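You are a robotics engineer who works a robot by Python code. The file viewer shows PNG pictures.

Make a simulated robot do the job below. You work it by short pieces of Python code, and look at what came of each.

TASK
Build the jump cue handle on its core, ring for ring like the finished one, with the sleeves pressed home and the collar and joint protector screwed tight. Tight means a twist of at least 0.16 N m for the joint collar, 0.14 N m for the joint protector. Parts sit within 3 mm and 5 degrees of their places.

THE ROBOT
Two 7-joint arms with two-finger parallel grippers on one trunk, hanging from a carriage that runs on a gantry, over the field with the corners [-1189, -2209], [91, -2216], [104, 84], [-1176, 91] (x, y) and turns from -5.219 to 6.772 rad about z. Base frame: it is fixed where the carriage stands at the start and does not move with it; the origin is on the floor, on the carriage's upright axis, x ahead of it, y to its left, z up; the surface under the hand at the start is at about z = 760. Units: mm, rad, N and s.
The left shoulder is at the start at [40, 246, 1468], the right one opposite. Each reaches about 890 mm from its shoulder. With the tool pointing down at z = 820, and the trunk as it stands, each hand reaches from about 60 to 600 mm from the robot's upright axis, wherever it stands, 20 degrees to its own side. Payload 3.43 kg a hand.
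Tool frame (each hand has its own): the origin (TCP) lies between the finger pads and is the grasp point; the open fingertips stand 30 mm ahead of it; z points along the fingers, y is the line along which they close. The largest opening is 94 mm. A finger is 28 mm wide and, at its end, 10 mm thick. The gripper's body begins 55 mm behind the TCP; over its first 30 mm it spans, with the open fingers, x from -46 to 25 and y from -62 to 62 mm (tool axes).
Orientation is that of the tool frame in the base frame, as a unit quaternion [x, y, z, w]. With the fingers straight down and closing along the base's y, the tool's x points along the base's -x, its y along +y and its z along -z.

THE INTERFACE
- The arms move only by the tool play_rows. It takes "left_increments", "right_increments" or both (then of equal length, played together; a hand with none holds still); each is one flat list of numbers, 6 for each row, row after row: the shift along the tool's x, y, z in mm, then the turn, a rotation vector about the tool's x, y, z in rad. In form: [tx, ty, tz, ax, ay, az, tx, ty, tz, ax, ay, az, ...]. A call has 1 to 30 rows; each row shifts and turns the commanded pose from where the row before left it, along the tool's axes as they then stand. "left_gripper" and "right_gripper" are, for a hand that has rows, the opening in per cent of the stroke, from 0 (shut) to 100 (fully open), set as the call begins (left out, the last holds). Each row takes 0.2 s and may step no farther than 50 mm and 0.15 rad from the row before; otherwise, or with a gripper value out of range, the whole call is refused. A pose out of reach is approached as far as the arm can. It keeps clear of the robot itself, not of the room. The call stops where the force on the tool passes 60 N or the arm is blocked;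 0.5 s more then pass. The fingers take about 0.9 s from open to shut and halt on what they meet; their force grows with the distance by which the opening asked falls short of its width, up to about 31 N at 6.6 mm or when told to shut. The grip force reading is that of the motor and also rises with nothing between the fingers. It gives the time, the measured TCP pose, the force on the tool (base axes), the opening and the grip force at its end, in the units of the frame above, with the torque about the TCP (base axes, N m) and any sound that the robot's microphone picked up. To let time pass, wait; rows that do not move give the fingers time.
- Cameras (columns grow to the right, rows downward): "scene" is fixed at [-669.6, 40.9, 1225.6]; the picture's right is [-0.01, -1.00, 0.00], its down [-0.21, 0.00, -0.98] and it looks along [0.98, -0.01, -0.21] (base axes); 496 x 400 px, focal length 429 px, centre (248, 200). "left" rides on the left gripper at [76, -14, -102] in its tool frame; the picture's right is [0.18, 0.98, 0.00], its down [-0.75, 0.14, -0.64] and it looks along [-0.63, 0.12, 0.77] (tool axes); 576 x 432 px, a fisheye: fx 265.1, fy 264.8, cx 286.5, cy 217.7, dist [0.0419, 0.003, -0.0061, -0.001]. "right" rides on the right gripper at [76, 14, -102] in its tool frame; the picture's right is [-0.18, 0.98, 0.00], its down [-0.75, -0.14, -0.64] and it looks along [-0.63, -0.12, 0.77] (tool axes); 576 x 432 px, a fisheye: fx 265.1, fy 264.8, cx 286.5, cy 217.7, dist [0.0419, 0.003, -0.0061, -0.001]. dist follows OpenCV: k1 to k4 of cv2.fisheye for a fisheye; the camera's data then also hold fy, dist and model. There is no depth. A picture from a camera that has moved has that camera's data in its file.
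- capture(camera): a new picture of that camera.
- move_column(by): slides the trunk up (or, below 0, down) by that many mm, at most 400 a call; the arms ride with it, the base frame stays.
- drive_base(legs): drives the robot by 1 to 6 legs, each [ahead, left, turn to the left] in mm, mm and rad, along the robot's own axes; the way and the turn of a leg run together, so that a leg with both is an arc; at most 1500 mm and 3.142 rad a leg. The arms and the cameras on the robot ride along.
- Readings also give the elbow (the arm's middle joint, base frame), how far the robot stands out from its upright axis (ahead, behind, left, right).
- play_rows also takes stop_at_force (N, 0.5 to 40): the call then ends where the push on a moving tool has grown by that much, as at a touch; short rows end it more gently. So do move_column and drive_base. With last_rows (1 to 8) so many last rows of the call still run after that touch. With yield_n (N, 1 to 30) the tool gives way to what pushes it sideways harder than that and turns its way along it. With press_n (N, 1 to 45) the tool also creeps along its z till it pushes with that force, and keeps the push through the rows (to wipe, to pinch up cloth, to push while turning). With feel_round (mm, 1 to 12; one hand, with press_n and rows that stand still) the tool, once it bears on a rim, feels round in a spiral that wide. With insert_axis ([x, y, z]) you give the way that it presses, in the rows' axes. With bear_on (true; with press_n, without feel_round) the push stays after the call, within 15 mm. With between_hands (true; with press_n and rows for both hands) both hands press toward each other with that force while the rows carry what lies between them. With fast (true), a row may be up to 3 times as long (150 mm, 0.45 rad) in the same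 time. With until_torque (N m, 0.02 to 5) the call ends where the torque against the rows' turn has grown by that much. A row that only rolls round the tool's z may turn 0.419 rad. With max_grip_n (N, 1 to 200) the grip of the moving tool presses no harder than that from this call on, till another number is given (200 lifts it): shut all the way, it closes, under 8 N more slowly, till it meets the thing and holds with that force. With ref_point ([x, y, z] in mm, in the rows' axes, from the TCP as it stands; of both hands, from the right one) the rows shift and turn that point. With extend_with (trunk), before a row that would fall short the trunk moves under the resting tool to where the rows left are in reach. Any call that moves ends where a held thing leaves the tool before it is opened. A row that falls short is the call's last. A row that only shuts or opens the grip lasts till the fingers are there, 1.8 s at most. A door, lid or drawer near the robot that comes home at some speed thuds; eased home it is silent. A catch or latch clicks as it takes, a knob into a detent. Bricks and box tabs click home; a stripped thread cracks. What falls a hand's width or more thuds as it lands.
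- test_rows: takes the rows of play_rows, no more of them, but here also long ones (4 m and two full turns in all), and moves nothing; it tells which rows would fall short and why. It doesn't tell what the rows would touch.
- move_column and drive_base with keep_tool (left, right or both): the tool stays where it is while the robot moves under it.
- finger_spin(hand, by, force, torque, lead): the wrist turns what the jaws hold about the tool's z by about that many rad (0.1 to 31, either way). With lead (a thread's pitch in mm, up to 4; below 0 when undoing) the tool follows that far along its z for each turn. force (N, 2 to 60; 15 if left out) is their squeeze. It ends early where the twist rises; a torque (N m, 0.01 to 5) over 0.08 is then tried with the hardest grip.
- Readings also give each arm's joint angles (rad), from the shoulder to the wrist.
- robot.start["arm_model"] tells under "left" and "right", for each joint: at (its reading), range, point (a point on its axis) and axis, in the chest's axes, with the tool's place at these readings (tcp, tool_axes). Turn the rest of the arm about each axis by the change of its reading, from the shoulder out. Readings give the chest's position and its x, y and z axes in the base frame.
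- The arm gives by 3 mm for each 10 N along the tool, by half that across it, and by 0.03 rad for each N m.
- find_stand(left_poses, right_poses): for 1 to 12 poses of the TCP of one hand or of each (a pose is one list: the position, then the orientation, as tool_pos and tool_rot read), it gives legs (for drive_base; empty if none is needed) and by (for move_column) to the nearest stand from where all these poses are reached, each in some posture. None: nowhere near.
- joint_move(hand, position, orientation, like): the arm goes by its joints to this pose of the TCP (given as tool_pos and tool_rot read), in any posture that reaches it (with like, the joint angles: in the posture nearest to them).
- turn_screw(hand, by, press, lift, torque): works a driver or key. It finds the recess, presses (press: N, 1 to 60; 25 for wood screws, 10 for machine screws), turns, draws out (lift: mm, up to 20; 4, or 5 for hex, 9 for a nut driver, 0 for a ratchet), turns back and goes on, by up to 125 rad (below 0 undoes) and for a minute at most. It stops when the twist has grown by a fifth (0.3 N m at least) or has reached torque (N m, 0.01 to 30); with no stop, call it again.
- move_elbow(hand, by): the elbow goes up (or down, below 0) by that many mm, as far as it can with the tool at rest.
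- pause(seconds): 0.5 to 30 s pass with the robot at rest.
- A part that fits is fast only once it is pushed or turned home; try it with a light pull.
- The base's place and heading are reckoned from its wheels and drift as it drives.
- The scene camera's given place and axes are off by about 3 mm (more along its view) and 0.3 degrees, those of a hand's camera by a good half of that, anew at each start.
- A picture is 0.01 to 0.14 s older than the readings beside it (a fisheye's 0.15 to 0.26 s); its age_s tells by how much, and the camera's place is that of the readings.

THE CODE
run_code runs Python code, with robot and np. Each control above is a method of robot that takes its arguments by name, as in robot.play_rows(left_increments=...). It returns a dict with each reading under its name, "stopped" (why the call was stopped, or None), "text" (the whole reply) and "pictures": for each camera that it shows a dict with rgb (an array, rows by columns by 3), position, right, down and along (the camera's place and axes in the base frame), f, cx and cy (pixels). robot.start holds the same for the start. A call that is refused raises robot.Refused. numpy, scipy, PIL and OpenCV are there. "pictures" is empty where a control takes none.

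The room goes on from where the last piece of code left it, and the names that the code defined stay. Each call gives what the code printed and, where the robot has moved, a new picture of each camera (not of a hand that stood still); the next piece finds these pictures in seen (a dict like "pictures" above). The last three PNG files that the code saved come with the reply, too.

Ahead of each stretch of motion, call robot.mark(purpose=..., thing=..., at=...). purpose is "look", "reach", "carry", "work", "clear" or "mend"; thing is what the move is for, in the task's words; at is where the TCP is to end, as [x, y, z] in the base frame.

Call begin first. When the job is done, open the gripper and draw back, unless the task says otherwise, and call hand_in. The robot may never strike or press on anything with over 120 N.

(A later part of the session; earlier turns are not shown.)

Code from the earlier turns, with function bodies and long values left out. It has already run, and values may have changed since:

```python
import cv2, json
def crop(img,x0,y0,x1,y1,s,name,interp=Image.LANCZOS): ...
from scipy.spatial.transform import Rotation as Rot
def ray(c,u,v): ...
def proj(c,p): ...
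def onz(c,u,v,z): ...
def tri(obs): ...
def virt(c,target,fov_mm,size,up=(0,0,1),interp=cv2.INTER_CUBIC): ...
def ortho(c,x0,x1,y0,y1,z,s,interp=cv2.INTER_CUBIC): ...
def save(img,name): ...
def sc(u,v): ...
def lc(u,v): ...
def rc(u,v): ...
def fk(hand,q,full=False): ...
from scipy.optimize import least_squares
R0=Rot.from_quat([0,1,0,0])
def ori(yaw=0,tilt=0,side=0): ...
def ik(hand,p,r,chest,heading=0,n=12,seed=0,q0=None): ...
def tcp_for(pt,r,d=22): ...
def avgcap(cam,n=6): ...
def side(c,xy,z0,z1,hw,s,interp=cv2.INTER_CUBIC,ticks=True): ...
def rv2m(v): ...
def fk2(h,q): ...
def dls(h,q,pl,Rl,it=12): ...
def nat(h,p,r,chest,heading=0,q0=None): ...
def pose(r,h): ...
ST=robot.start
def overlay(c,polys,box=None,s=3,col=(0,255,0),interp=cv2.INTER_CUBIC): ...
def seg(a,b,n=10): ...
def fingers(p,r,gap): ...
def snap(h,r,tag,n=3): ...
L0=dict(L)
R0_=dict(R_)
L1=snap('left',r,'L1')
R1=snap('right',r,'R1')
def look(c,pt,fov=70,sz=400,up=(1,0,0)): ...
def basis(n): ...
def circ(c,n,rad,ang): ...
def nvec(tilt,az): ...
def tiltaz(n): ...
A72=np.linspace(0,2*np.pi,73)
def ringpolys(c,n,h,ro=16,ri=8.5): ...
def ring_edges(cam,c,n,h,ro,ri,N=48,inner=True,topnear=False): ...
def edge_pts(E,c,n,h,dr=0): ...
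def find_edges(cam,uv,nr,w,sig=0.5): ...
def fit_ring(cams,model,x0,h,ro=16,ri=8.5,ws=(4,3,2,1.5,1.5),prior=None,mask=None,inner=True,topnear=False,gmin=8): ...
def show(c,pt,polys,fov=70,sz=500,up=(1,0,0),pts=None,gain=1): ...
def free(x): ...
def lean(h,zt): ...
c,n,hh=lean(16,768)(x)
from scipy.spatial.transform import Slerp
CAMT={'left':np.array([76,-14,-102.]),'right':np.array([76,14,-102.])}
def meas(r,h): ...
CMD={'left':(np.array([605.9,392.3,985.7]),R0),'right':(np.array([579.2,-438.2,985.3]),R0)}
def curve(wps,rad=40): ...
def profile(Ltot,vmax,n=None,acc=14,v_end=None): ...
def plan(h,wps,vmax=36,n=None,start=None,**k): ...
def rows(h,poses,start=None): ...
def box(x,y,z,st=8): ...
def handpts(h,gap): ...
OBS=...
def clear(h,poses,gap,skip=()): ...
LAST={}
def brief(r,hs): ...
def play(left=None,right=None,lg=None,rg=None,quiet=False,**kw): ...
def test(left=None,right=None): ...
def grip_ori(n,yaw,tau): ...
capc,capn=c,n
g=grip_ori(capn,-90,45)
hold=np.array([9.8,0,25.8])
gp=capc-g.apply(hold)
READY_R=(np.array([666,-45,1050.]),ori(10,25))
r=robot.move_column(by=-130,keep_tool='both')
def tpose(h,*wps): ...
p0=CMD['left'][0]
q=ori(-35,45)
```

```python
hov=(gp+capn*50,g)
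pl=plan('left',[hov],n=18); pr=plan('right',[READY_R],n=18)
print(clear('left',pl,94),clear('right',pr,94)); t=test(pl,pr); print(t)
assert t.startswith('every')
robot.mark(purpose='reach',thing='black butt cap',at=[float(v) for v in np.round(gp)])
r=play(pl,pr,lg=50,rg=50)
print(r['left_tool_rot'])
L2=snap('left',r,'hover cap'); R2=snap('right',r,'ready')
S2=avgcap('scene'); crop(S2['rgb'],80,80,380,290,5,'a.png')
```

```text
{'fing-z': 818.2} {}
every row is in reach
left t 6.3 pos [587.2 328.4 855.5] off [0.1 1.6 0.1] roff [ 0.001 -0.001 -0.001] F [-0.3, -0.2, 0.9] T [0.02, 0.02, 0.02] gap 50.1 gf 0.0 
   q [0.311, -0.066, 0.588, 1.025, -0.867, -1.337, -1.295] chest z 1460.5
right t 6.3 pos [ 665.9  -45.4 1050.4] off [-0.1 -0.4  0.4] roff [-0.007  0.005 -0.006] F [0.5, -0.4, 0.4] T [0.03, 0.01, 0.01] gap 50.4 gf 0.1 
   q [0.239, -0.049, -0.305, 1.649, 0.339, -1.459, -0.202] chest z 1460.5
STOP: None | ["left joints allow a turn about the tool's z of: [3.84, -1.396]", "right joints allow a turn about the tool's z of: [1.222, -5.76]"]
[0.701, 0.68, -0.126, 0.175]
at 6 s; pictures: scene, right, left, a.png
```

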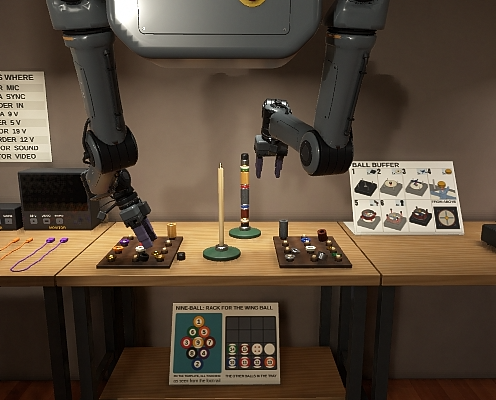

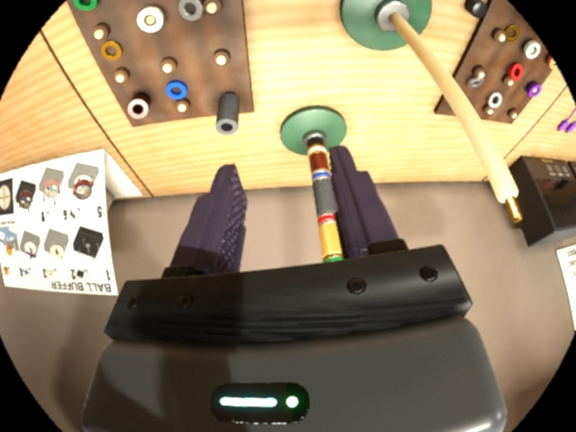

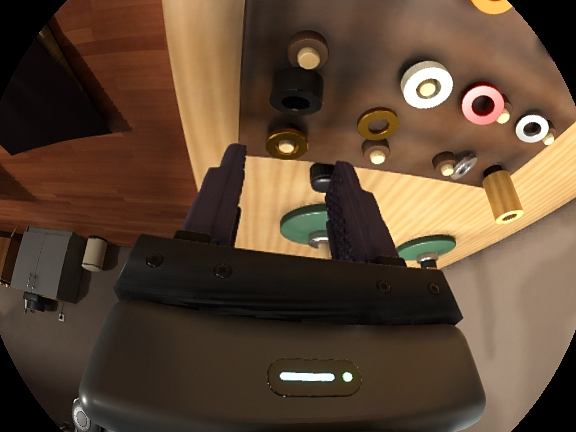

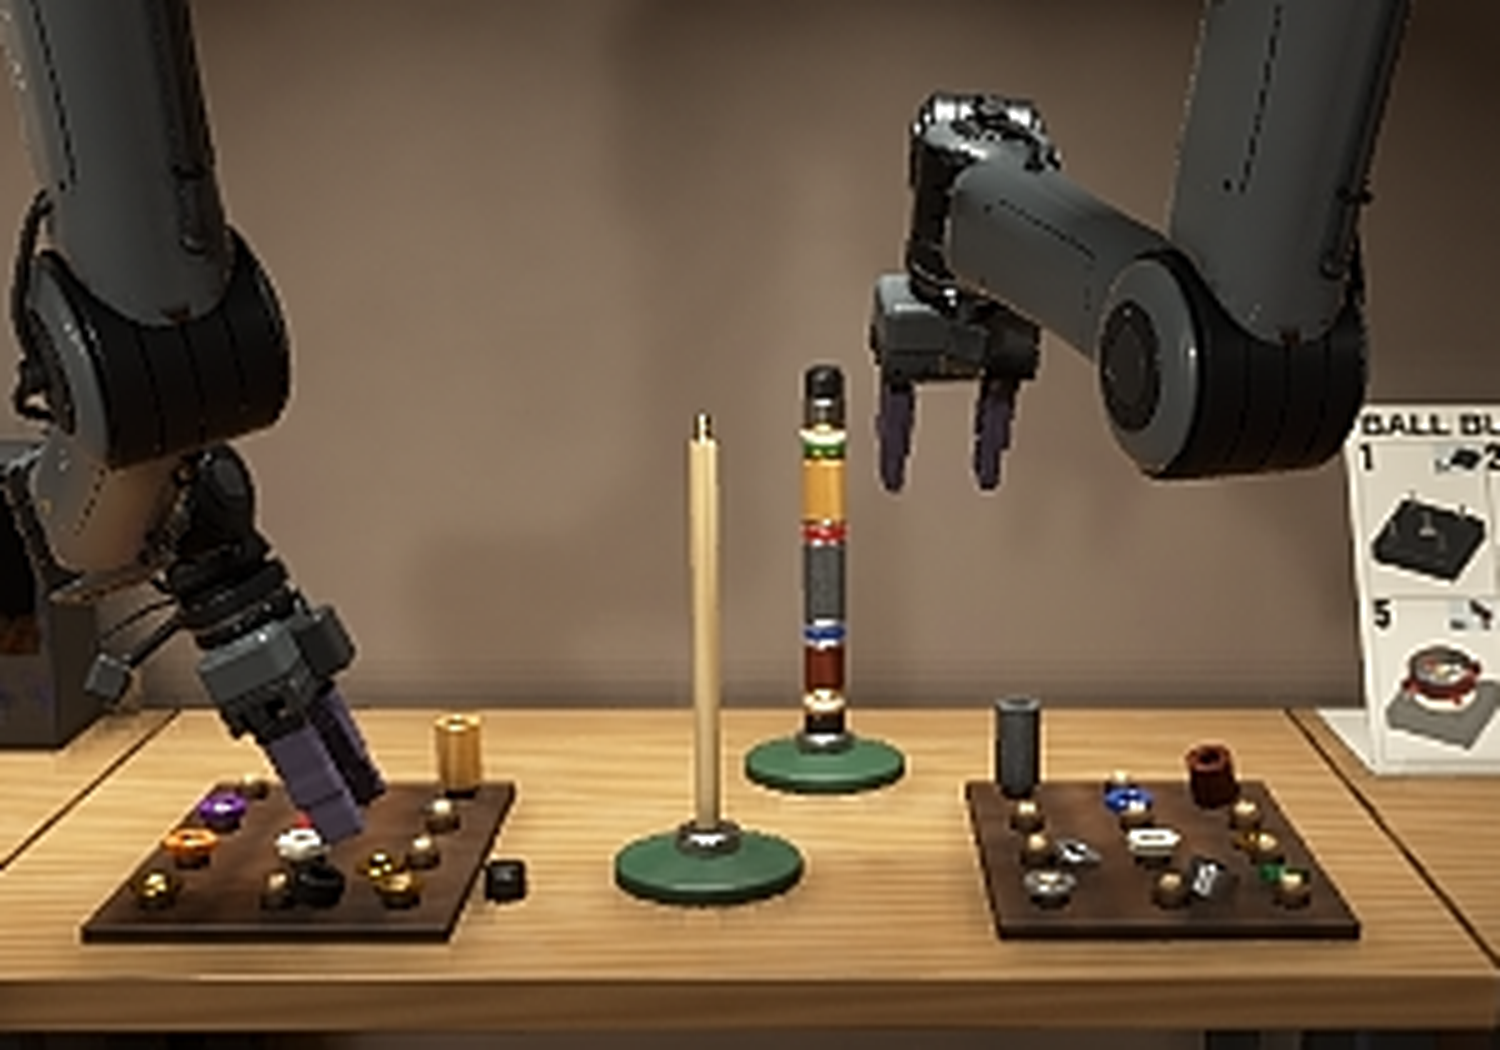

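```python
def nomR(h):
    s=1 if h=='left' else -1; y=np.radians(10.6)*s; p=np.radians(40)
    rt=np.array([np.sin(y),np.cos(y),0]); f=np.array([-np.cos(y),np.sin(y),0]); al=f*np.sin(p)+np.array([0,0,np.cos(p)])
    return np.array([rt,np.cross(al,rt),al]).T
L0['h']='left';L0['gap']=94;R0_['h']='right';R0_['gap']=93.8
def camR(c): 
    M=np.array([c['right'],c['down'],c['along']]).T; return Rot.from_matrix(M)
for c in (L0,L1,L2,R0_,R1,R2):
    h=c['h']; rr=camR(c)*Rot.from_matrix(nomR(h)).inv()
    print(h,'rot cam-vs-tool',(rr*c['tr'].inv()).as_rotvec(),'pos',c['position']-c['tr'].apply(CAMT[h])-c['tp'],c['position']-rr.apply(CAMT[h])-c['tp'])
for rr,nm in ((ST,'st'),(r,'now')):
  for h in ('left','right'):
    t,T,_,_=fk2(h,np.array(rr[h+'_joint angles'])); p,q=pose(rr,h); C=np.array(rr['chest axes']).T
    print(nm,h,C@t+rr['chest position']-p,(Rot.from_matrix(C@T)*q.inv()).as_rotvec())
MOUNT={'left':np.zeros(6),'right':np.zeros(6)}
def toolcam(c,m=None,p=None,q=None):
    """camera for a tool pose (default: the tool frame itself)"""
    h=c['h']; m=MOUNT[h] if m is None else m; p=np.zeros(3) if p is None else p; q=Rot.identity() if q is None else q
    M=q.as_matrix()@rv2m(m[3:])@nomR(h); o=dict(c); o.update(position=p+q.apply(CAMT[h]+m[:3]),right=M[:,0],down=M[:,1],along=M[:,2]); return o
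I=Rot.identity()
ims=[]
for c in (L1,L2,R1,R2):
    tc=toolcam(c); row=[]
    for sg in (-1,1):
        row.append(show(tc,[0,sg*c['gap']/2,24],fingers(np.zeros(3),I,c['gap']),fov=50,sz=400,up=(1,0,0),gain=1.8))
    ims.append(np.vstack(row))
save(np.hstack(ims),'a.png')
```

```text
left rot cam-vs-tool [-0.0022  0.      0.0005] pos [1.  0.  0.4] [ 0.9885 -0.1888  0.3657]
left rot cam-vs-tool [0.0002 0.0019 0.0015] pos [-0.1  1.5  1. ] [-0.3099  1.6339  0.8624]
left rot cam-vs-tool [ 0.0002 -0.0014  0.0021] pos [ 0.6918 -1.374   0.5229] [ 1.0075 -1.3292  0.5292]
right rot cam-vs-tool [0.0003 0.0003 0.0004] pos [-0.3 -1.4  1.6] [-0.3276 -1.3414  1.5714]
right rot cam-vs-tool [ 0.0009  0.0009 -0.0001] pos [-1.   1.9  0.4] [-1.0916  1.9815  0.3207]
right rot cam-vs-tool [0.0019 0.0016 0.0014] pos [ 0.561   0.7875 -0.989 ] [ 0.4562  1.0585 -1.1613]
st left [ 0.6606  0.6534 -0.2248] [ 0.0005 -0.0009  0.0024]
st right [ 0.9279 -1.1117  0.6499] [-0.0003 -0.0009 -0.0008]
now left [ 0.5607 -0.012   0.0361] [ 0.0012 -0.0034  0.0018]
now right [ 0.0512  1.0128 -0.3615] [0.0027 0.0002 0.0006]
at 6 s; pictures: a.png
```

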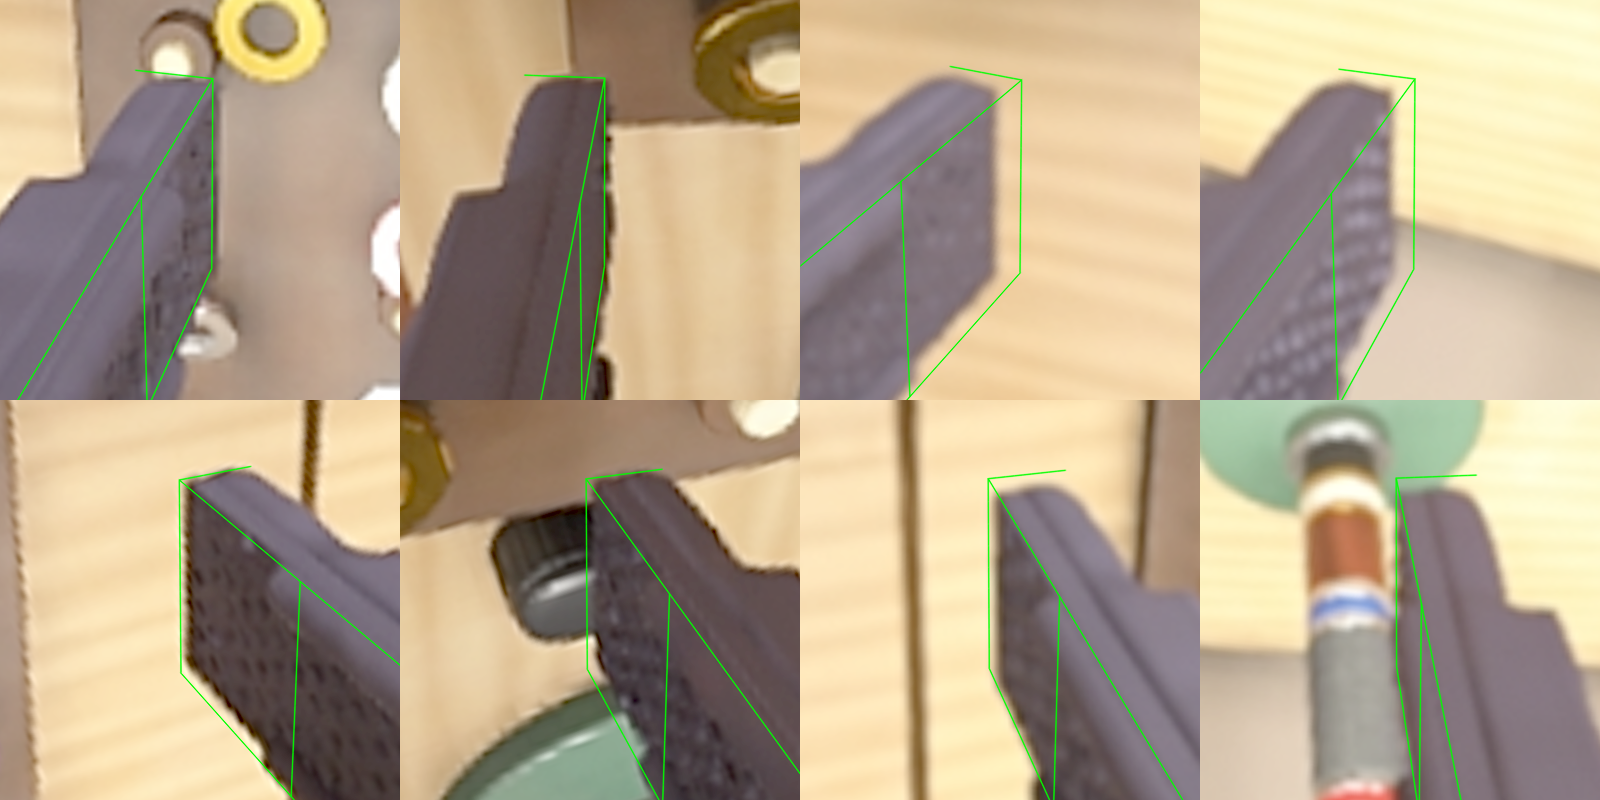

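```python
def fedges(gap,w,e,sg):
    y=sg*(gap/2+e)
    A=np.array([[x,y,30] for x in np.linspace(-10,10,9)]); tA=np.tile([1,0,0],(9,1))
    B=np.array([[-w,y,z] for z in np.linspace(8,27,7)]); tB=np.tile([0,0,1],(7,1))
    C=np.array([[w,y+sg*d,30] for d in (1.5,2.5,3.5,4.5)]); tC=np.tile([0,1,0],(4,1))
    return np.vstack([A,B,C]),np.vstack([tA,tB,tC])
FD=[]
def finger_data(c,m,w=13.5,e=0.3,win=2):
    tc=toolcam(c,m); out=[]
    for sg in (-1,1):
        P3,T3=fedges(c['gap'],w,e,sg); uv=proj(tc,P3); tg=proj(tc,P3+0.1*T3)-uv; tg/=np.linalg.norm(tg,axis=1)[:,None]; nr=np.c_[tg[:,1],-tg[:,0]]
        q,gm=find_edges(c,uv,nr,win); out.append((c,sg,q,nr,np.where(gm>10,np.minimum(1,gm/30),0)))
    return out
x=np.r_[np.zeros(6),0,1.5,-1,0,0,0,13.5,0.3]
for win in (4,2,1.5):
    FD=[d for c in (L0,L1,L2,R0_,R1,R2) for d in finger_data(c,x[:6] if c['h']=='left' else x[6:12],x[12],x[13],win)]
    def ff(x):
        o=[]
        for c,sg,q,nr,wt in FD:
            m=x[:6] if c['h']=='left' else x[6:12]
            o.append(wt*((proj(toolcam(c,m),fedges(c['gap'],x[12],x[13],sg)[0])-q)*nr).sum(1)/0.4)
        return np.r_[np.concatenate(o),x[:3]/1.7,x[3:6]/.003,x[6:9]/1.7,x[9:12]/.003]
    o=least_squares(ff,x,loss='soft_l1',x_scale='jac'); x=o.x; print(x,np.median(abs(o.fun))*.4)
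MOUNT['left']=x[:6].copy(); MOUNT['right']=x[6:12].copy(); FW,FE=x[12:14]
def best_pose(c,r=None):
    h=c['h']; rr=camR(c)*Rot.from_matrix(nomR(h)).inv()
    q=Rot.concatenate([rr,c['tr']]).mean(); p=(c['tp']+c['position']-q.apply(CAMT[h]))/2
    return p,q
def wcam(c):
    p,q=c.get('pose') or best_pose(c); return toolcam(c,None,p,q)
W1,W2=wcam(L1),wcam(L2)
for cams in ([W1],[W2],[W1,W2]):
    x,inf=fit_ring(cams,lambda x:lean(None,x[5])(x),[593,342,-.08,-.38,16,768],16,ri=8.3,inner='all',topnear=True,gmin=4,prior=lambda x:[(x[5]-768)/1.5])
    c,n,hh=lean(None,x[5])(x); print(c,tiltaz(n),x[4:],inf['sd'],inf['rms'])
save(np.hstack([show(W1,c,ringpolys(c,n,hh),gain=2),show(W2,c,ringpolys(c,n,hh),gain=2.2,up=(0,0,1)),show(W2,c,[],gain=2.2,up=(0,0,1))]),'a.png')
```

```text
[ 0.2746 -1.1713 -1.0327 -0.0013 -0.001  -0.0003 -1.4528  0.7817  5.454   0.0009  0.     -0.0011 13.3134  0.2629] 0.17784054980934047
[ 0.3486 -1.205  -1.1228 -0.0019 -0.0005  0.0007 -1.3166  0.7706  5.345   0.0009 -0.0007 -0.0012 13.4528  0.3322] 0.1637699241649403
[ 0.364  -1.1402 -1.1609 -0.0014 -0.0005  0.0008 -1.3232  0.8039  5.3391  0.0011 -0.0006 -0.0011 13.4654  0.3375] 0.18215496670654463
[593.1781 340.2365 780.754 ] [  21.4 -101.5] [ 14.3254 768.2498] [0.2366 0.1496 0.0139 0.0184 0.5035 1.2001] 0.15271272355966836
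[591.6883 338.5884 777.7622] [ 19.9 -94.3] [ 13.9006 765.787 ] [0.1488 0.4961 0.014  0.0096 0.4497 0.8447] 0.3531983012587757
[593.3834 339.9707 779.6925] [ 20.6 -99.2] [ 13.6972 767.6622] [0.0832 0.0971 0.0122 0.0084 0.2417 0.2974] 0.29462637580044043
at 6 s; pictures: a.png
```

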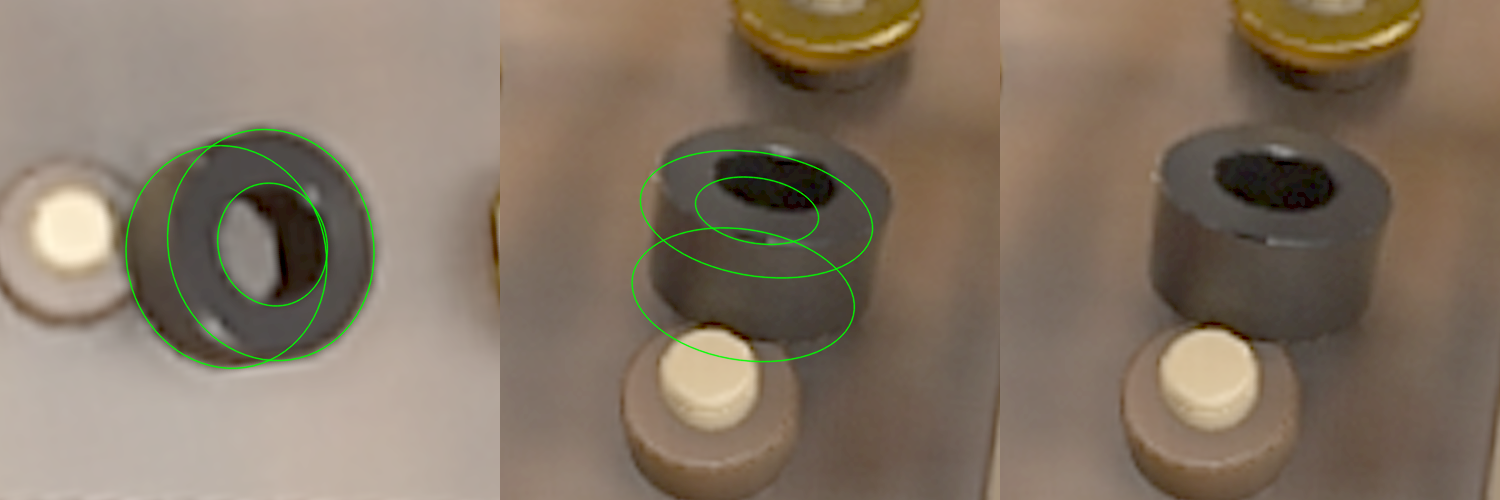

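```python
def grid(c,box,s,name,step=10):
    im=overlay(c,[],box,s); x0,y0,x1,y1=box
    for u in range((x0//step+1)*step,x1,step):
        X=int((u+0.5-x0)*s); cv2.line(im,(X,0),(X,8 if u%50 else 16),(0,255,255),1)
        if u%50==0: cv2.putText(im,str(u),(X-12,28),0,0.45,(0,255,255),1)
    for v in range((y0//step+1)*step,y1,step):
        Y=int((v+0.5-y0)*s); cv2.line(im,(0,Y),(8 if v%50 else 16,Y),(0,255,255),1)
        if v%50==0: cv2.putText(im,str(v),(18,Y+4),0,0.45,(0,255,255),1)
    save(im,name)
grid(W2,(230,0,576,240),4,'a.png'); grid(W1,(160,30,380,260),5,'b.png'); grid(R2,(60,0,576,240),3,'c.png')
```

```text
at 6 s; pictures: a.png, b.png, c.png
```

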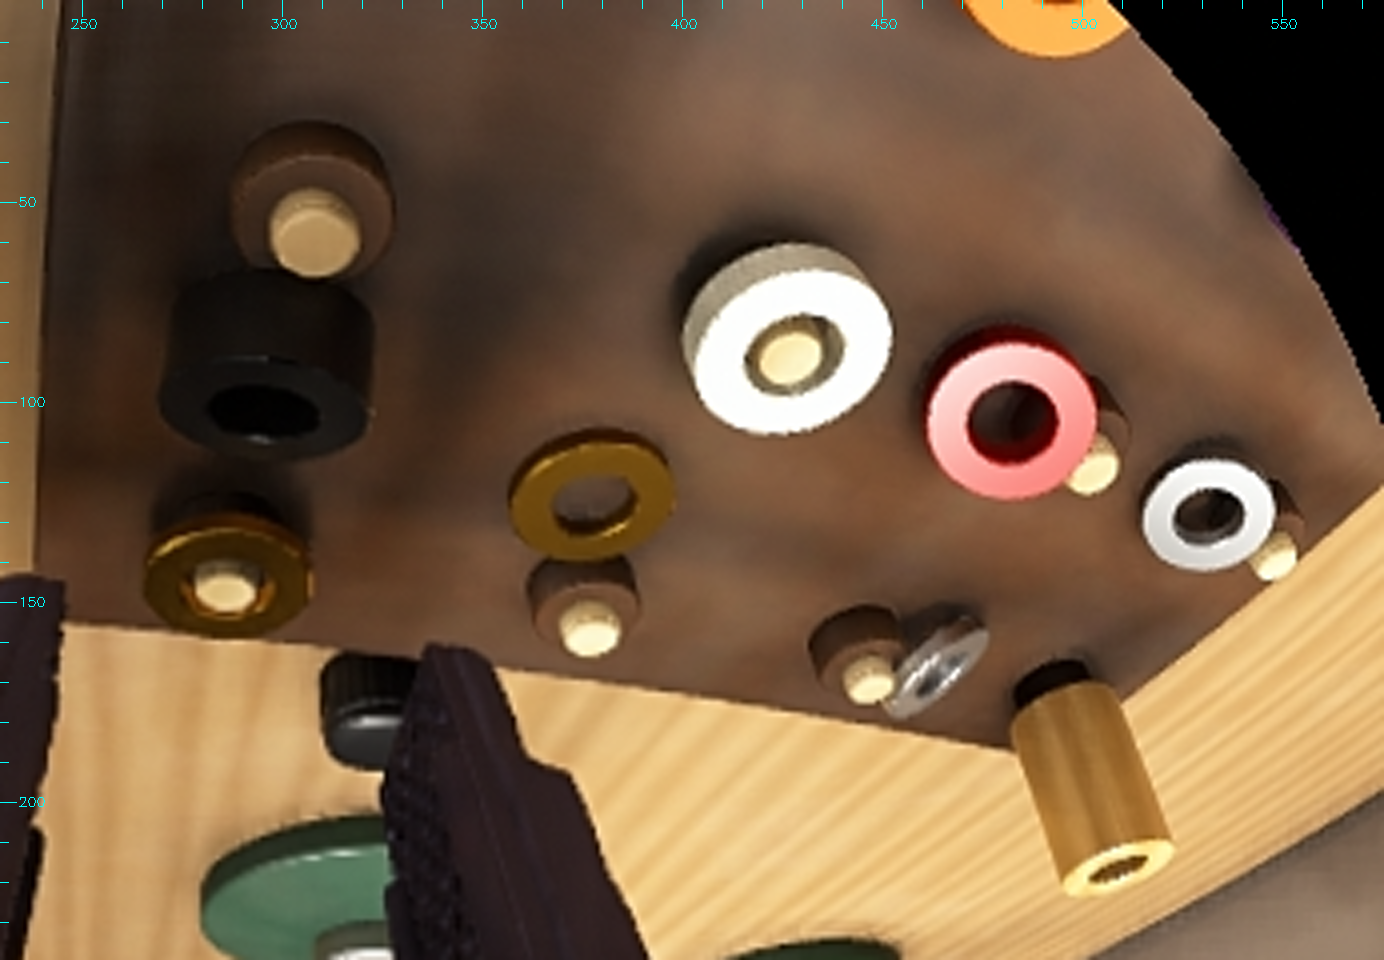

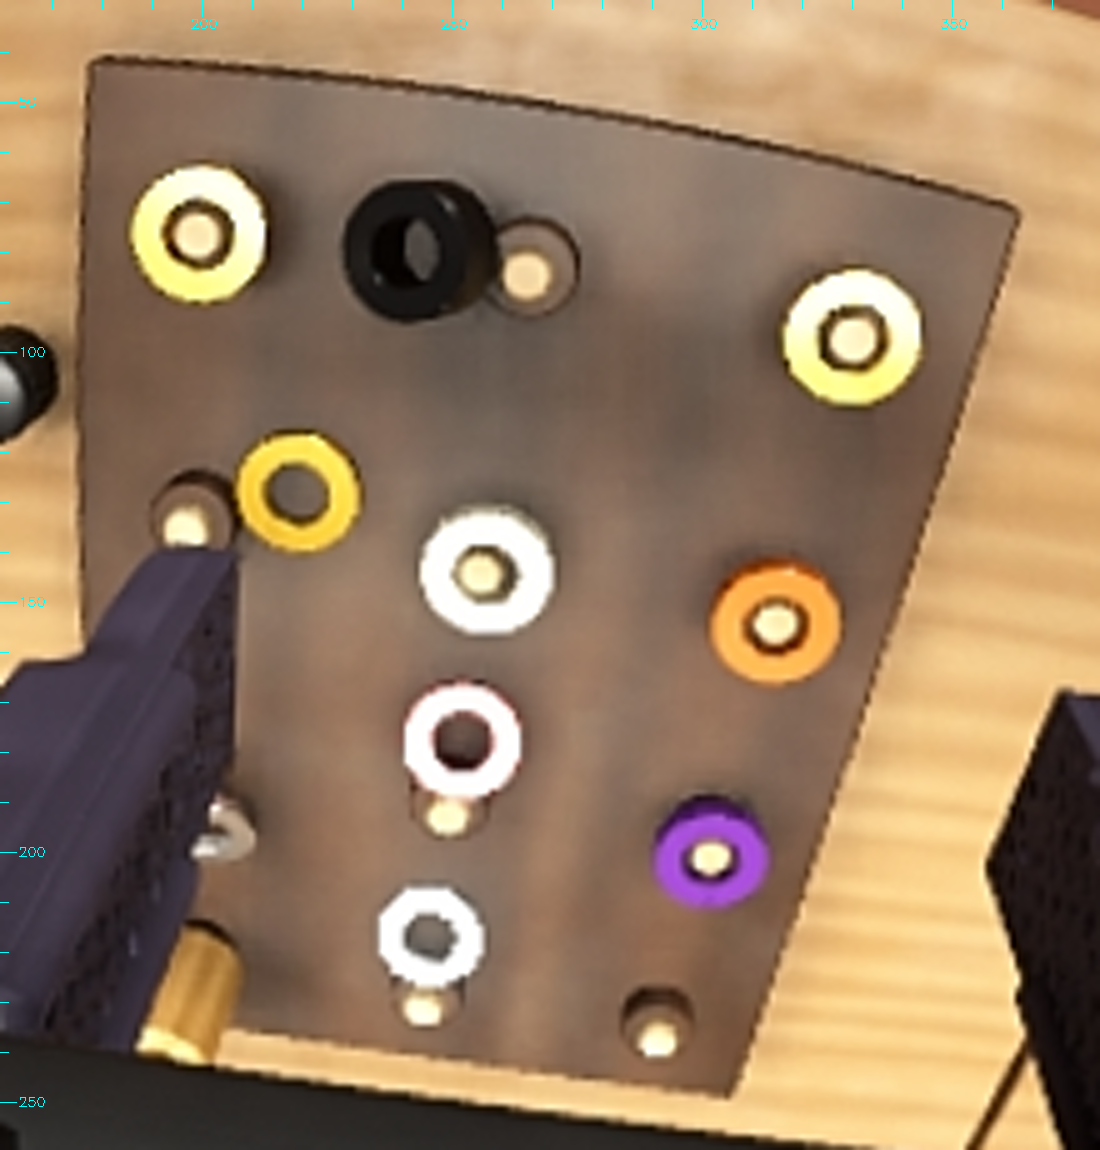

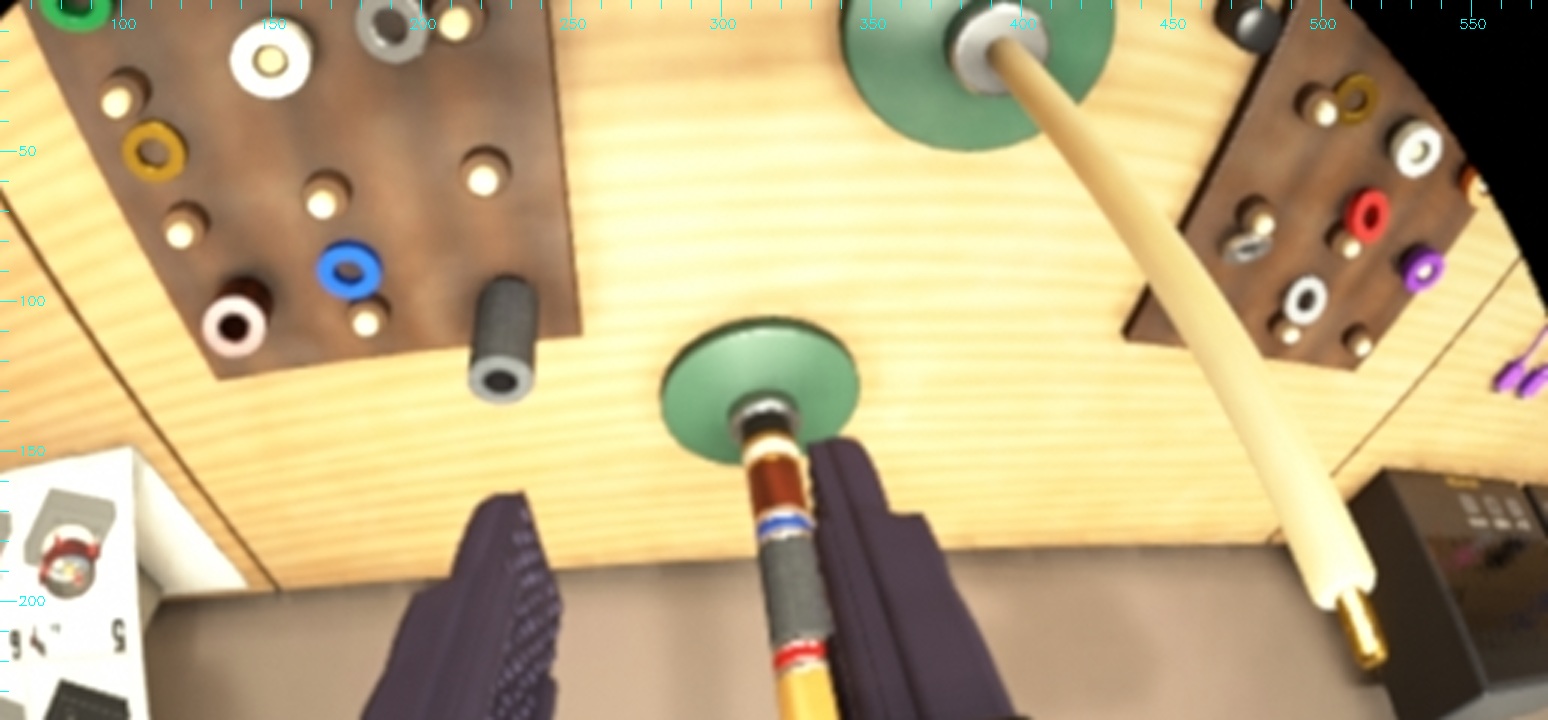

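```python
def z2p(box,s,u,v): return (box[0]+(u+.5)/s-.5,box[1]+(v+.5)/s-.5)
PEG=[]  # cam, tray, i, j, u, v
for (i,j),(u,v) in {(0,1):(315,240),(0,0):(226,592),(1,0):(590,635),(1,1):(792,357),(2,0):(869,686),(2,1):(1094,470),(3,1):(1274,562)}.items(): PEG.append((L2,0,i,j,*z2p((230,0),4,u,v)))
for (i,j),(u,v) in {(0,0):(200,234),(0,1):(526,274),(0,2):(853,339),(1,1):(483,574),(1,2):(776,623),(2,1):(448,816),(2,2):(711,858),(3,1):(423,1010),(3,2):(657,1042),(1,0):(185,527)}.items(): PEG.append((L1,0,i,j,*z2p((160,30),5,u,v)))
for (i,j),(u,v) in {(1,0):(1325,113),(2,0):(1262,224),(2,1):(1351,247),(3,1):(1290,334),(3,2):(1362,347),(2,2):(1424,271),(1,1):(1418,152)}.items(): PEG.append((R2,0,i,j,*z2p((60,0),3,u,v)))
for (i,j),(u,v) in {(1,1):(270,61),(1,0):(117,102),(1,2):(455,22),(2,0):(180,234),(2,1):(322,203),(2,2):(483,180),(3,1):(366,323)}.items(): PEG.append((R2,1,i,j,*z2p((60,0),3,u,v)))
TR=np.array([592,290,0,592,-258,0,790,76.])
def peg(t,i,j,T=None):
    T=TR if T is None else T; a=T[3*t+2]; d=np.array([i,j])*T[7]
    return np.array([T[3*t]+np.cos(a)*d[0]-np.sin(a)*d[1],T[3*t+1]+np.sin(a)*d[0]+np.cos(a)*d[1],T[6]])
def BA(verbose=True):
    global TR
    cams=[]
    for o in PEG:
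        if not any(o[0] is c for c in cams): cams.append(o[0])
    B=[best_pose(c) for c in cams]; obs=[[o for o in PEG if o[0] is c] for c in cams]
    def cp(k,x): d=x[20+6*k:26+6*k]; return B[k][0]+d[:3],Rot.from_rotvec(d[3:])*B[k][1]
    def f(x,parts=False):
        o=[]; pe=[]
        for k,c in enumerate(cams):
            m=x[:6] if c['h']=='left' else x[6:12]; tc=toolcam(c,m,*cp(k,x))
            e=proj(tc,np.array([peg(t,i,j,x[12:20]) for _,t,i,j,u,v in obs[k]]))-np.array([o_[4:6] for o_ in obs[k]]); pe.append(e); o.append(e.ravel()/0.35)
            d=x[20+6*k:26+6*k]; o.append(np.r_[d[:3]/0.45,d[3:]/0.001])
        for c,sg,q,nr,wt in FD:
            m=x[:6] if c['h']=='left' else x[6:12]
            o.append(wt*((proj(toolcam(c,m),fedges(c['gap'],FW,FE,sg)[0])-q)*nr).sum(1)/1.2)
        o.append(np.r_[x[:3]/2.5,x[3:6]/.004,x[6:9]/2.5,x[9:12]/.004])
        return pe if parts else np.concatenate(o)
    x=np.r_[MOUNT['left'],MOUNT['right'],TR,np.zeros(6*len(cams))]
    o=least_squares(f,x,loss='soft_l1',f_scale=2,x_scale='jac'); x=o.x
    MOUNT['left'],MOUNT['right'],TR=x[:6].copy(),x[6:12].copy(),x[12:20].copy()
    for k,c in enumerate(cams): c['pose']=cp(k,x)
    if verbose:
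        print(MOUNT,TR)
        for k,(c,e) in enumerate(zip(cams,f(x,True))): print(c.get('tag'),len(e),'rms %.2f'%np.sqrt((e**2).mean()),np.round(x[20+6*k:26+6*k],3))
BA()
def pegshow(c,name,s=3):
    w=wcam(c); save(overlay(w,[circ(peg(t,i,j),[0,0,1],6,A72) for t in (0,1) for i in range(4) for j in range(3) if ((peg(t,i,j)-w['position'])@w['along'])>0],None,s),name)
pegshow(R1,'a.png'); 
W1,W2=wcam(L1),wcam(L2)
x,inf=fit_ring([W1,W2],lambda x:(*free(x),x[5]),[593,340,784,-.08,-.38,16],16,ri=8.3,inner='all',topnear=True,gmin=4)
c,n=free(x);hh=x[5]; print(c,tiltaz(n),hh,inf['sd'],inf['rms'],'lowest',c[2]-16*np.hypot(*n[:2])-hh/2*n[2])
save(np.hstack([show(W1,c,ringpolys(c,n,hh),gain=2),show(W2,c,ringpolys(c,n,hh),gain=2.2,up=(0,0,1))]),'b.png')
```

```text
{'left': array([ 0.1635, -0.8324, -1.215 , -0.0008,  0.0016,  0.0035]), 'right': array([-0.6126,  0.2195,  5.3015, -0.0015, -0.0051, -0.0043])} [ 592.9181  289.7634   -0.0086  591.7401 -259.7608   -0.0005  786.1318   74.9008]
hover cap 7 rms 0.48 [ 0.376  0.175 -0.575 -0.    -0.001  0.   ]
L1 10 rms 0.27 [-0.14  -0.506 -0.15  -0.001  0.    -0.   ]
ready 14 rms 0.48 [-0.214  0.282  0.888 -0.    -0.     0.   ]
[591.4784 340.23   784.83  ] [ 22.7 -96.9] 14.752834627631866 [0.0594 0.0919 0.1448 0.0066 0.006  0.1275] 0.4358280611786611 lowest 771.8440034939354
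at 6 s; pictures: a.png, b.png
```

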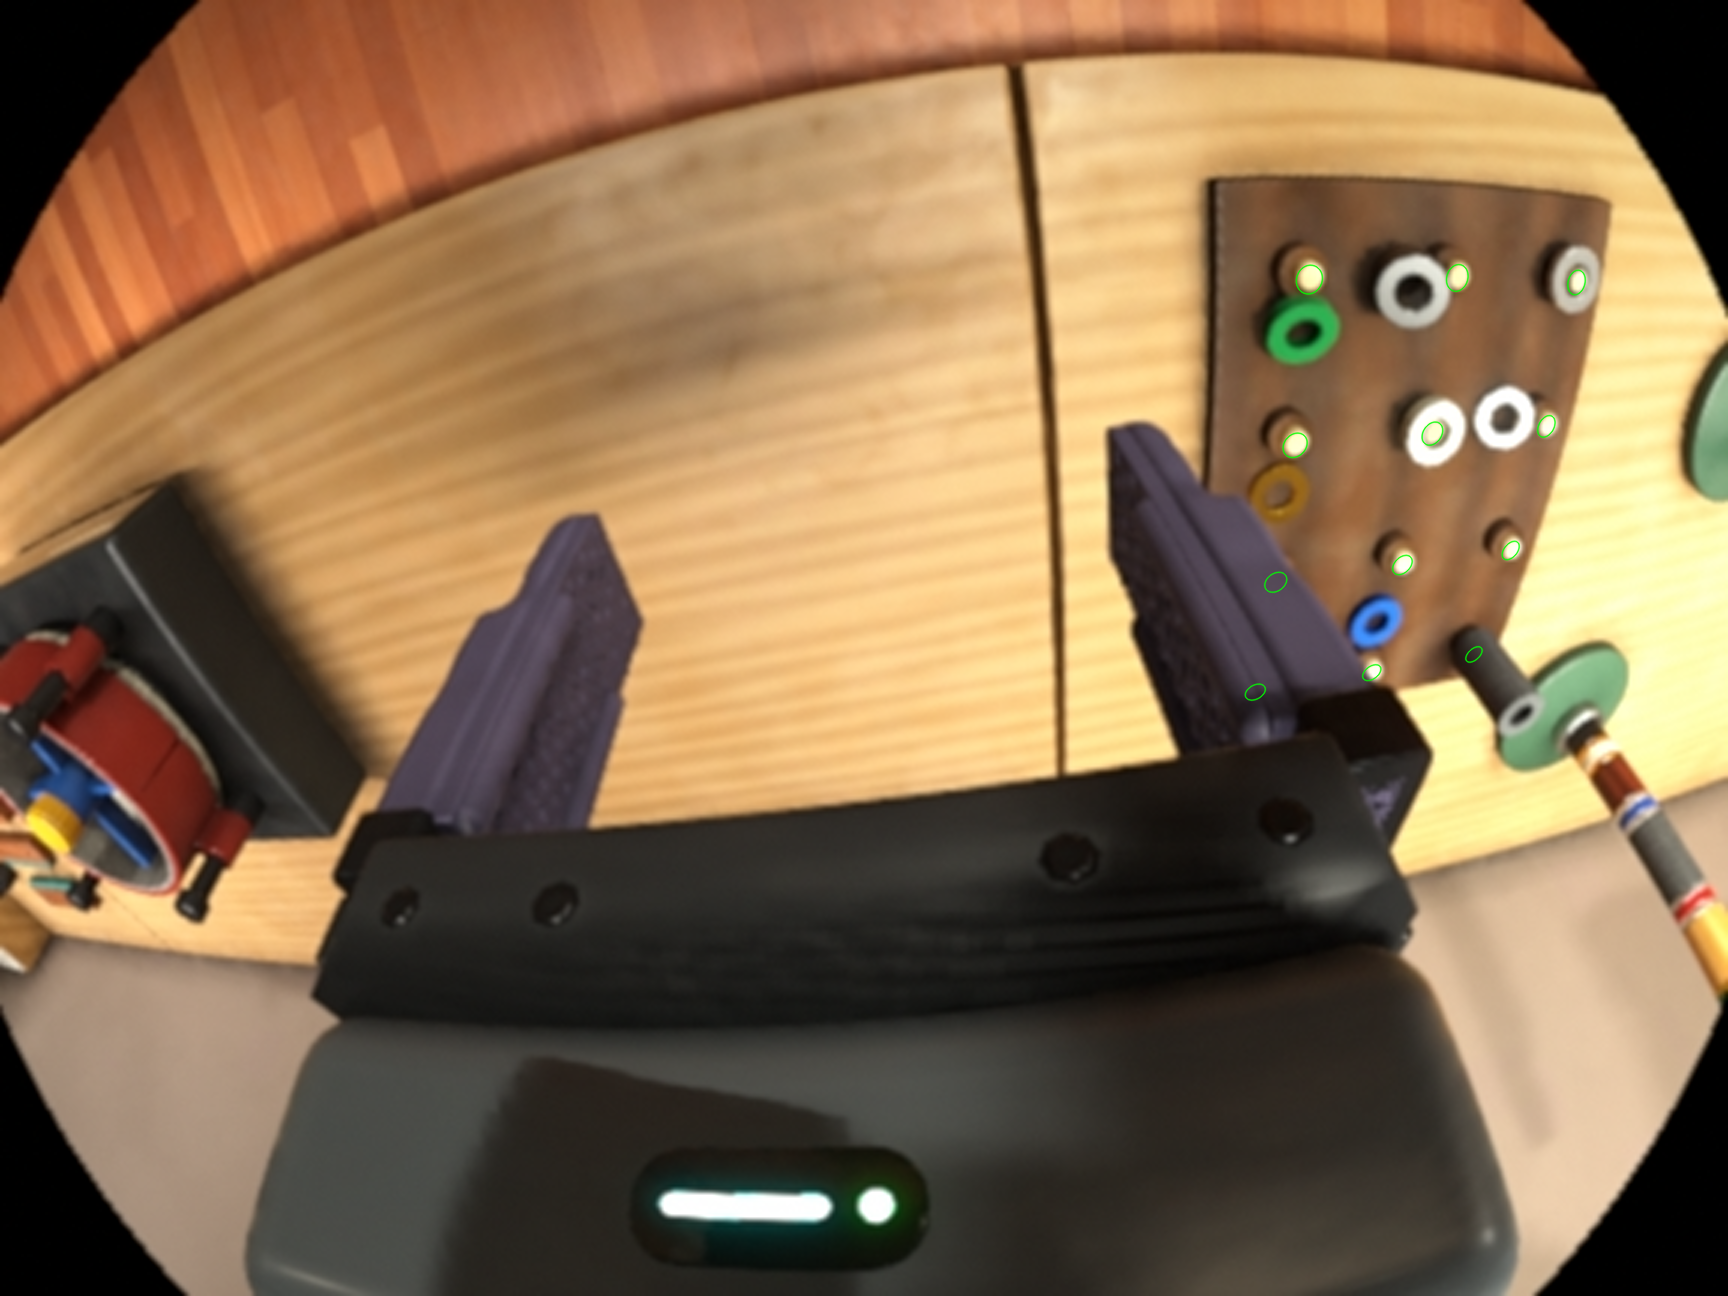

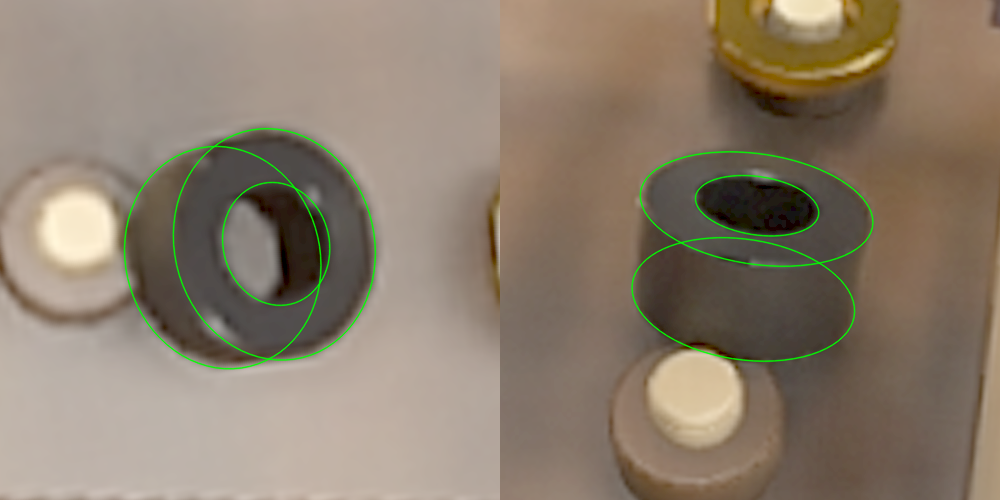

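```python
WR2=wcam(R2); WR1=wcam(R1)
UP=np.array([0,0,1.])
def rep(nm,x,inf): print(nm,np.round(x,2),'sd',np.round(inf['sd'],2),'rms %.2f'%inf['rms'],inf['n'])
ims=[]
p=peg(0,0,1)
x,inf=fit_ring([W2],lambda x:(np.array([p[0]+x[3],p[1],x[0]]),UP,x[1],x[2]),[775,10,0,0],10,ro=12.01,ri=0,topnear=True,gmin=5); rep('pedestal z,h,dr',x,inf)
ims.append(show(W2,p-[0,0,8],ringpolys([p[0]+x[3],p[1],x[0]],UP,x[1],12+x[2],0)+[circ(p,UP,6,A72)],fov=50,sz=400,up=(0,0,1),gain=1.5))
for nm,c0,h0 in (('flat gold',[656,315,771],4),('white',list(peg(0,1,1)[:2])+[784],8),('gold00',list(peg(0,0,0)[:2])+[782],4)):
    x,inf=fit_ring([W1,W2],lambda x:(x[:3],UP,x[3],x[4]),c0+[h0,0],h0,ri=8.3,topnear=False); rep(nm,x,inf)
    ims.append(show(W2,x[:3],ringpolys(x[:3],UP,x[3],16+x[4],8.3-x[4]),fov=50,sz=400,up=(0,0,1)))
def cyl_edges(cam,xy,rad,zs,w=2.5,lean=(0,0)):
    d=np.array(xy)-cam['position'][:2]; D=np.linalg.norm(d); d/=D; t=np.array([d[1],-d[0]]); s=rad/D
    return [np.array([[*(np.array(xy)+sg*t*rad*np.sqrt(1-s*s)-d*rad*s),z] for z in zs]) for sg in (-1,1)]
def fit_cyl(cams,zsl,xy0,rad,freerad=True,ws=(4,2,1.5),prior=None):
    x=np.r_[xy0,rad]
    for w in ws:
        D=[]
        for cam,zs in zip(cams,zsl):
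            for k,P3 in enumerate(cyl_edges(cam,x[:2],x[2],zs)):
                uv=proj(cam,P3); tg=proj(cam,P3+[0,0,.1])-uv; tg/=np.linalg.norm(tg,axis=1)[:,None]; nr=np.c_[tg[:,1],-tg[:,0]]
                q,gm=find_edges(cam,uv,nr,w); D.append((cam,zs,k,q,nr,np.where(gm>6,np.minimum(1,gm/20),0)))
        def f(x): return np.r_[np.concatenate([wt*((proj(cam,cyl_edges(cam,x[:2],x[2],zs)[k])-q)*nr).sum(1)/.4 for cam,zs,k,q,nr,wt in D]),(x[:2]-xy0)/(prior or 20),(x[2]-rad)/(5 if freerad else .01)]
        o=least_squares(f,x,loss='soft_l1'); x=o.x
    return x,np.median(abs(o.fun))*.6
save(np.hstack(ims),'a.png')
print('core',fit_cyl([W1,WR2],[np.arange(830,940,5.),np.arange(830,940,5.)],[668,113],8))
print('core top',fit_cyl([WR2],[np.arange(1010,1040,3.)],[668,113],8,prior=1))
save(np.hstack([side(WR2,(667,113),1000,1075,25,12),side(wcam(L0),(668,113),1000,1075,25,12)]),'b.png')
```

```text
pedestal z,h,dr [775.71  10.49  -1.14  -0.23] sd [0.14 0.26 0.05 0.06] rms 0.30 69
flat gold [656.37 315.54 771.38   6.28  -5.08] sd [0.17 0.19 0.29 0.45 0.14] rms 0.45 113
white [668.23 365.17 784.53   7.28   0.12] sd [0.13 0.09 0.2  0.25 0.07] rms 0.15 138
gold00 [593.31 289.16 785.13   1.08  -0.3 ] sd [0.07 0.12 0.15 0.25 0.08] rms 0.29 137
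core (array([669.1113, 114.5687,   7.7041]), np.float64(0.07540768186027479))
core top (array([667.9263, 113.0453,  10.3901]), np.float64(0.0))
at 6 s; pictures: a.png, b.png
```

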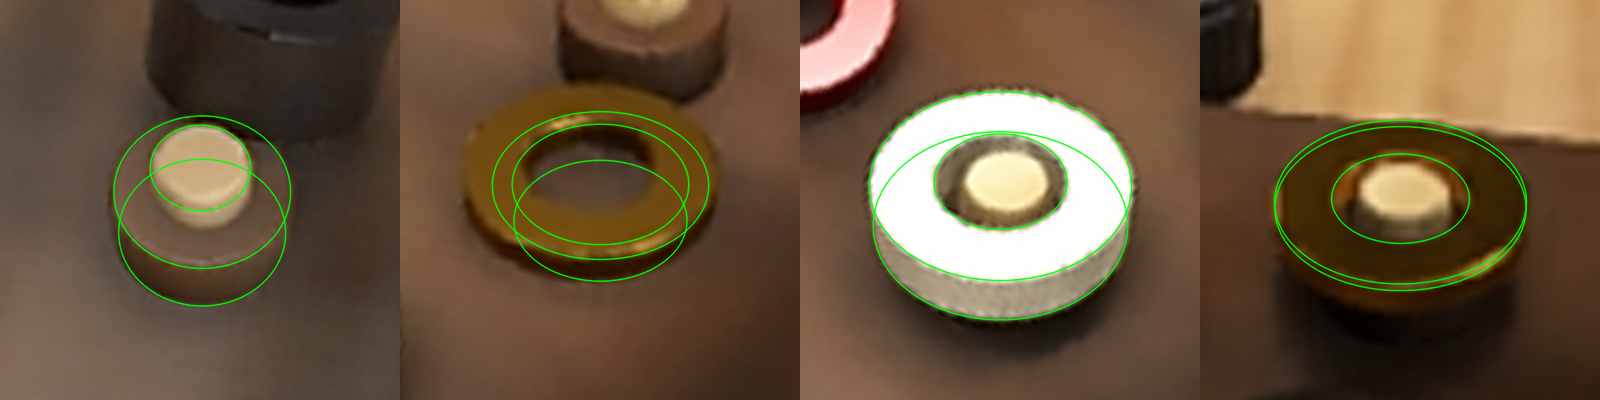

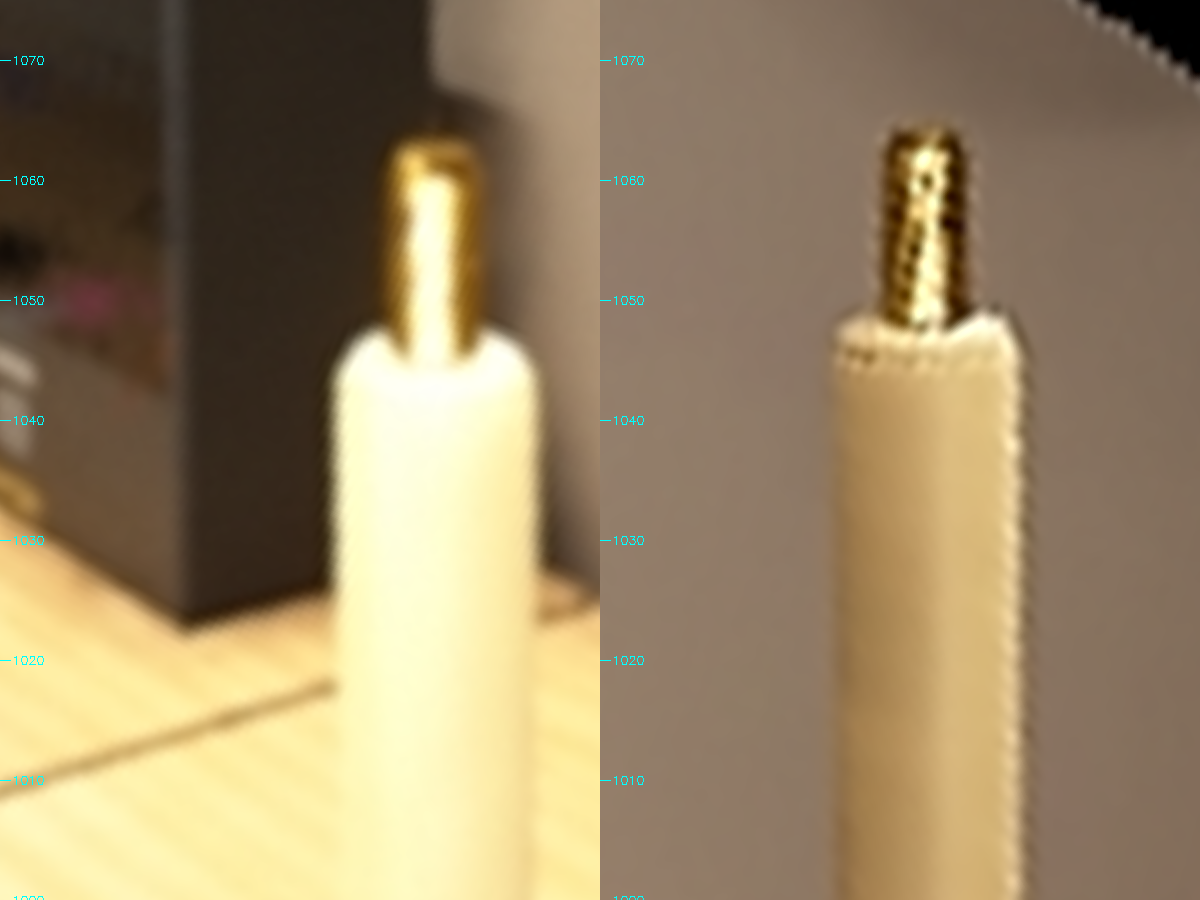

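```python
for zs in (np.arange(815,870,4.),np.arange(870,930,4.),np.arange(930,965,4.)):
    print(zs[0],fit_cyl([W1,WR2],[zs,zs],[676,107],7.8,ws=(6,4,2,1.5)))
x,_=fit_cyl([W1,WR2],[np.arange(815,950,4.),np.arange(815,1040,4.)],[676,107],7.8,ws=(6,4,2,1.5)); print(x)
CORE=x[:2].copy()
def vline(im,u): cv2.line(im,(u,0),(u,im.shape[0]),(255,0,0),1); return im
save(np.hstack([vline(side(w,CORE,760,1075,65,4),260) for w in (W1,WR2,W2)]),'b.png')
```

```text
815.0 (array([674.8331, 103.6259,   8.0465]), np.float64(0.1649401268921979))
870.0 (array([674.6492, 104.2587,   8.119 ]), np.float64(0.015031713243137079))
930.0 (array([674.6256, 103.8906,   8.2493]), np.float64(0.13223661503899353))
[674.6416 104.0739   8.1327]
at 6 s; pictures: b.png
```

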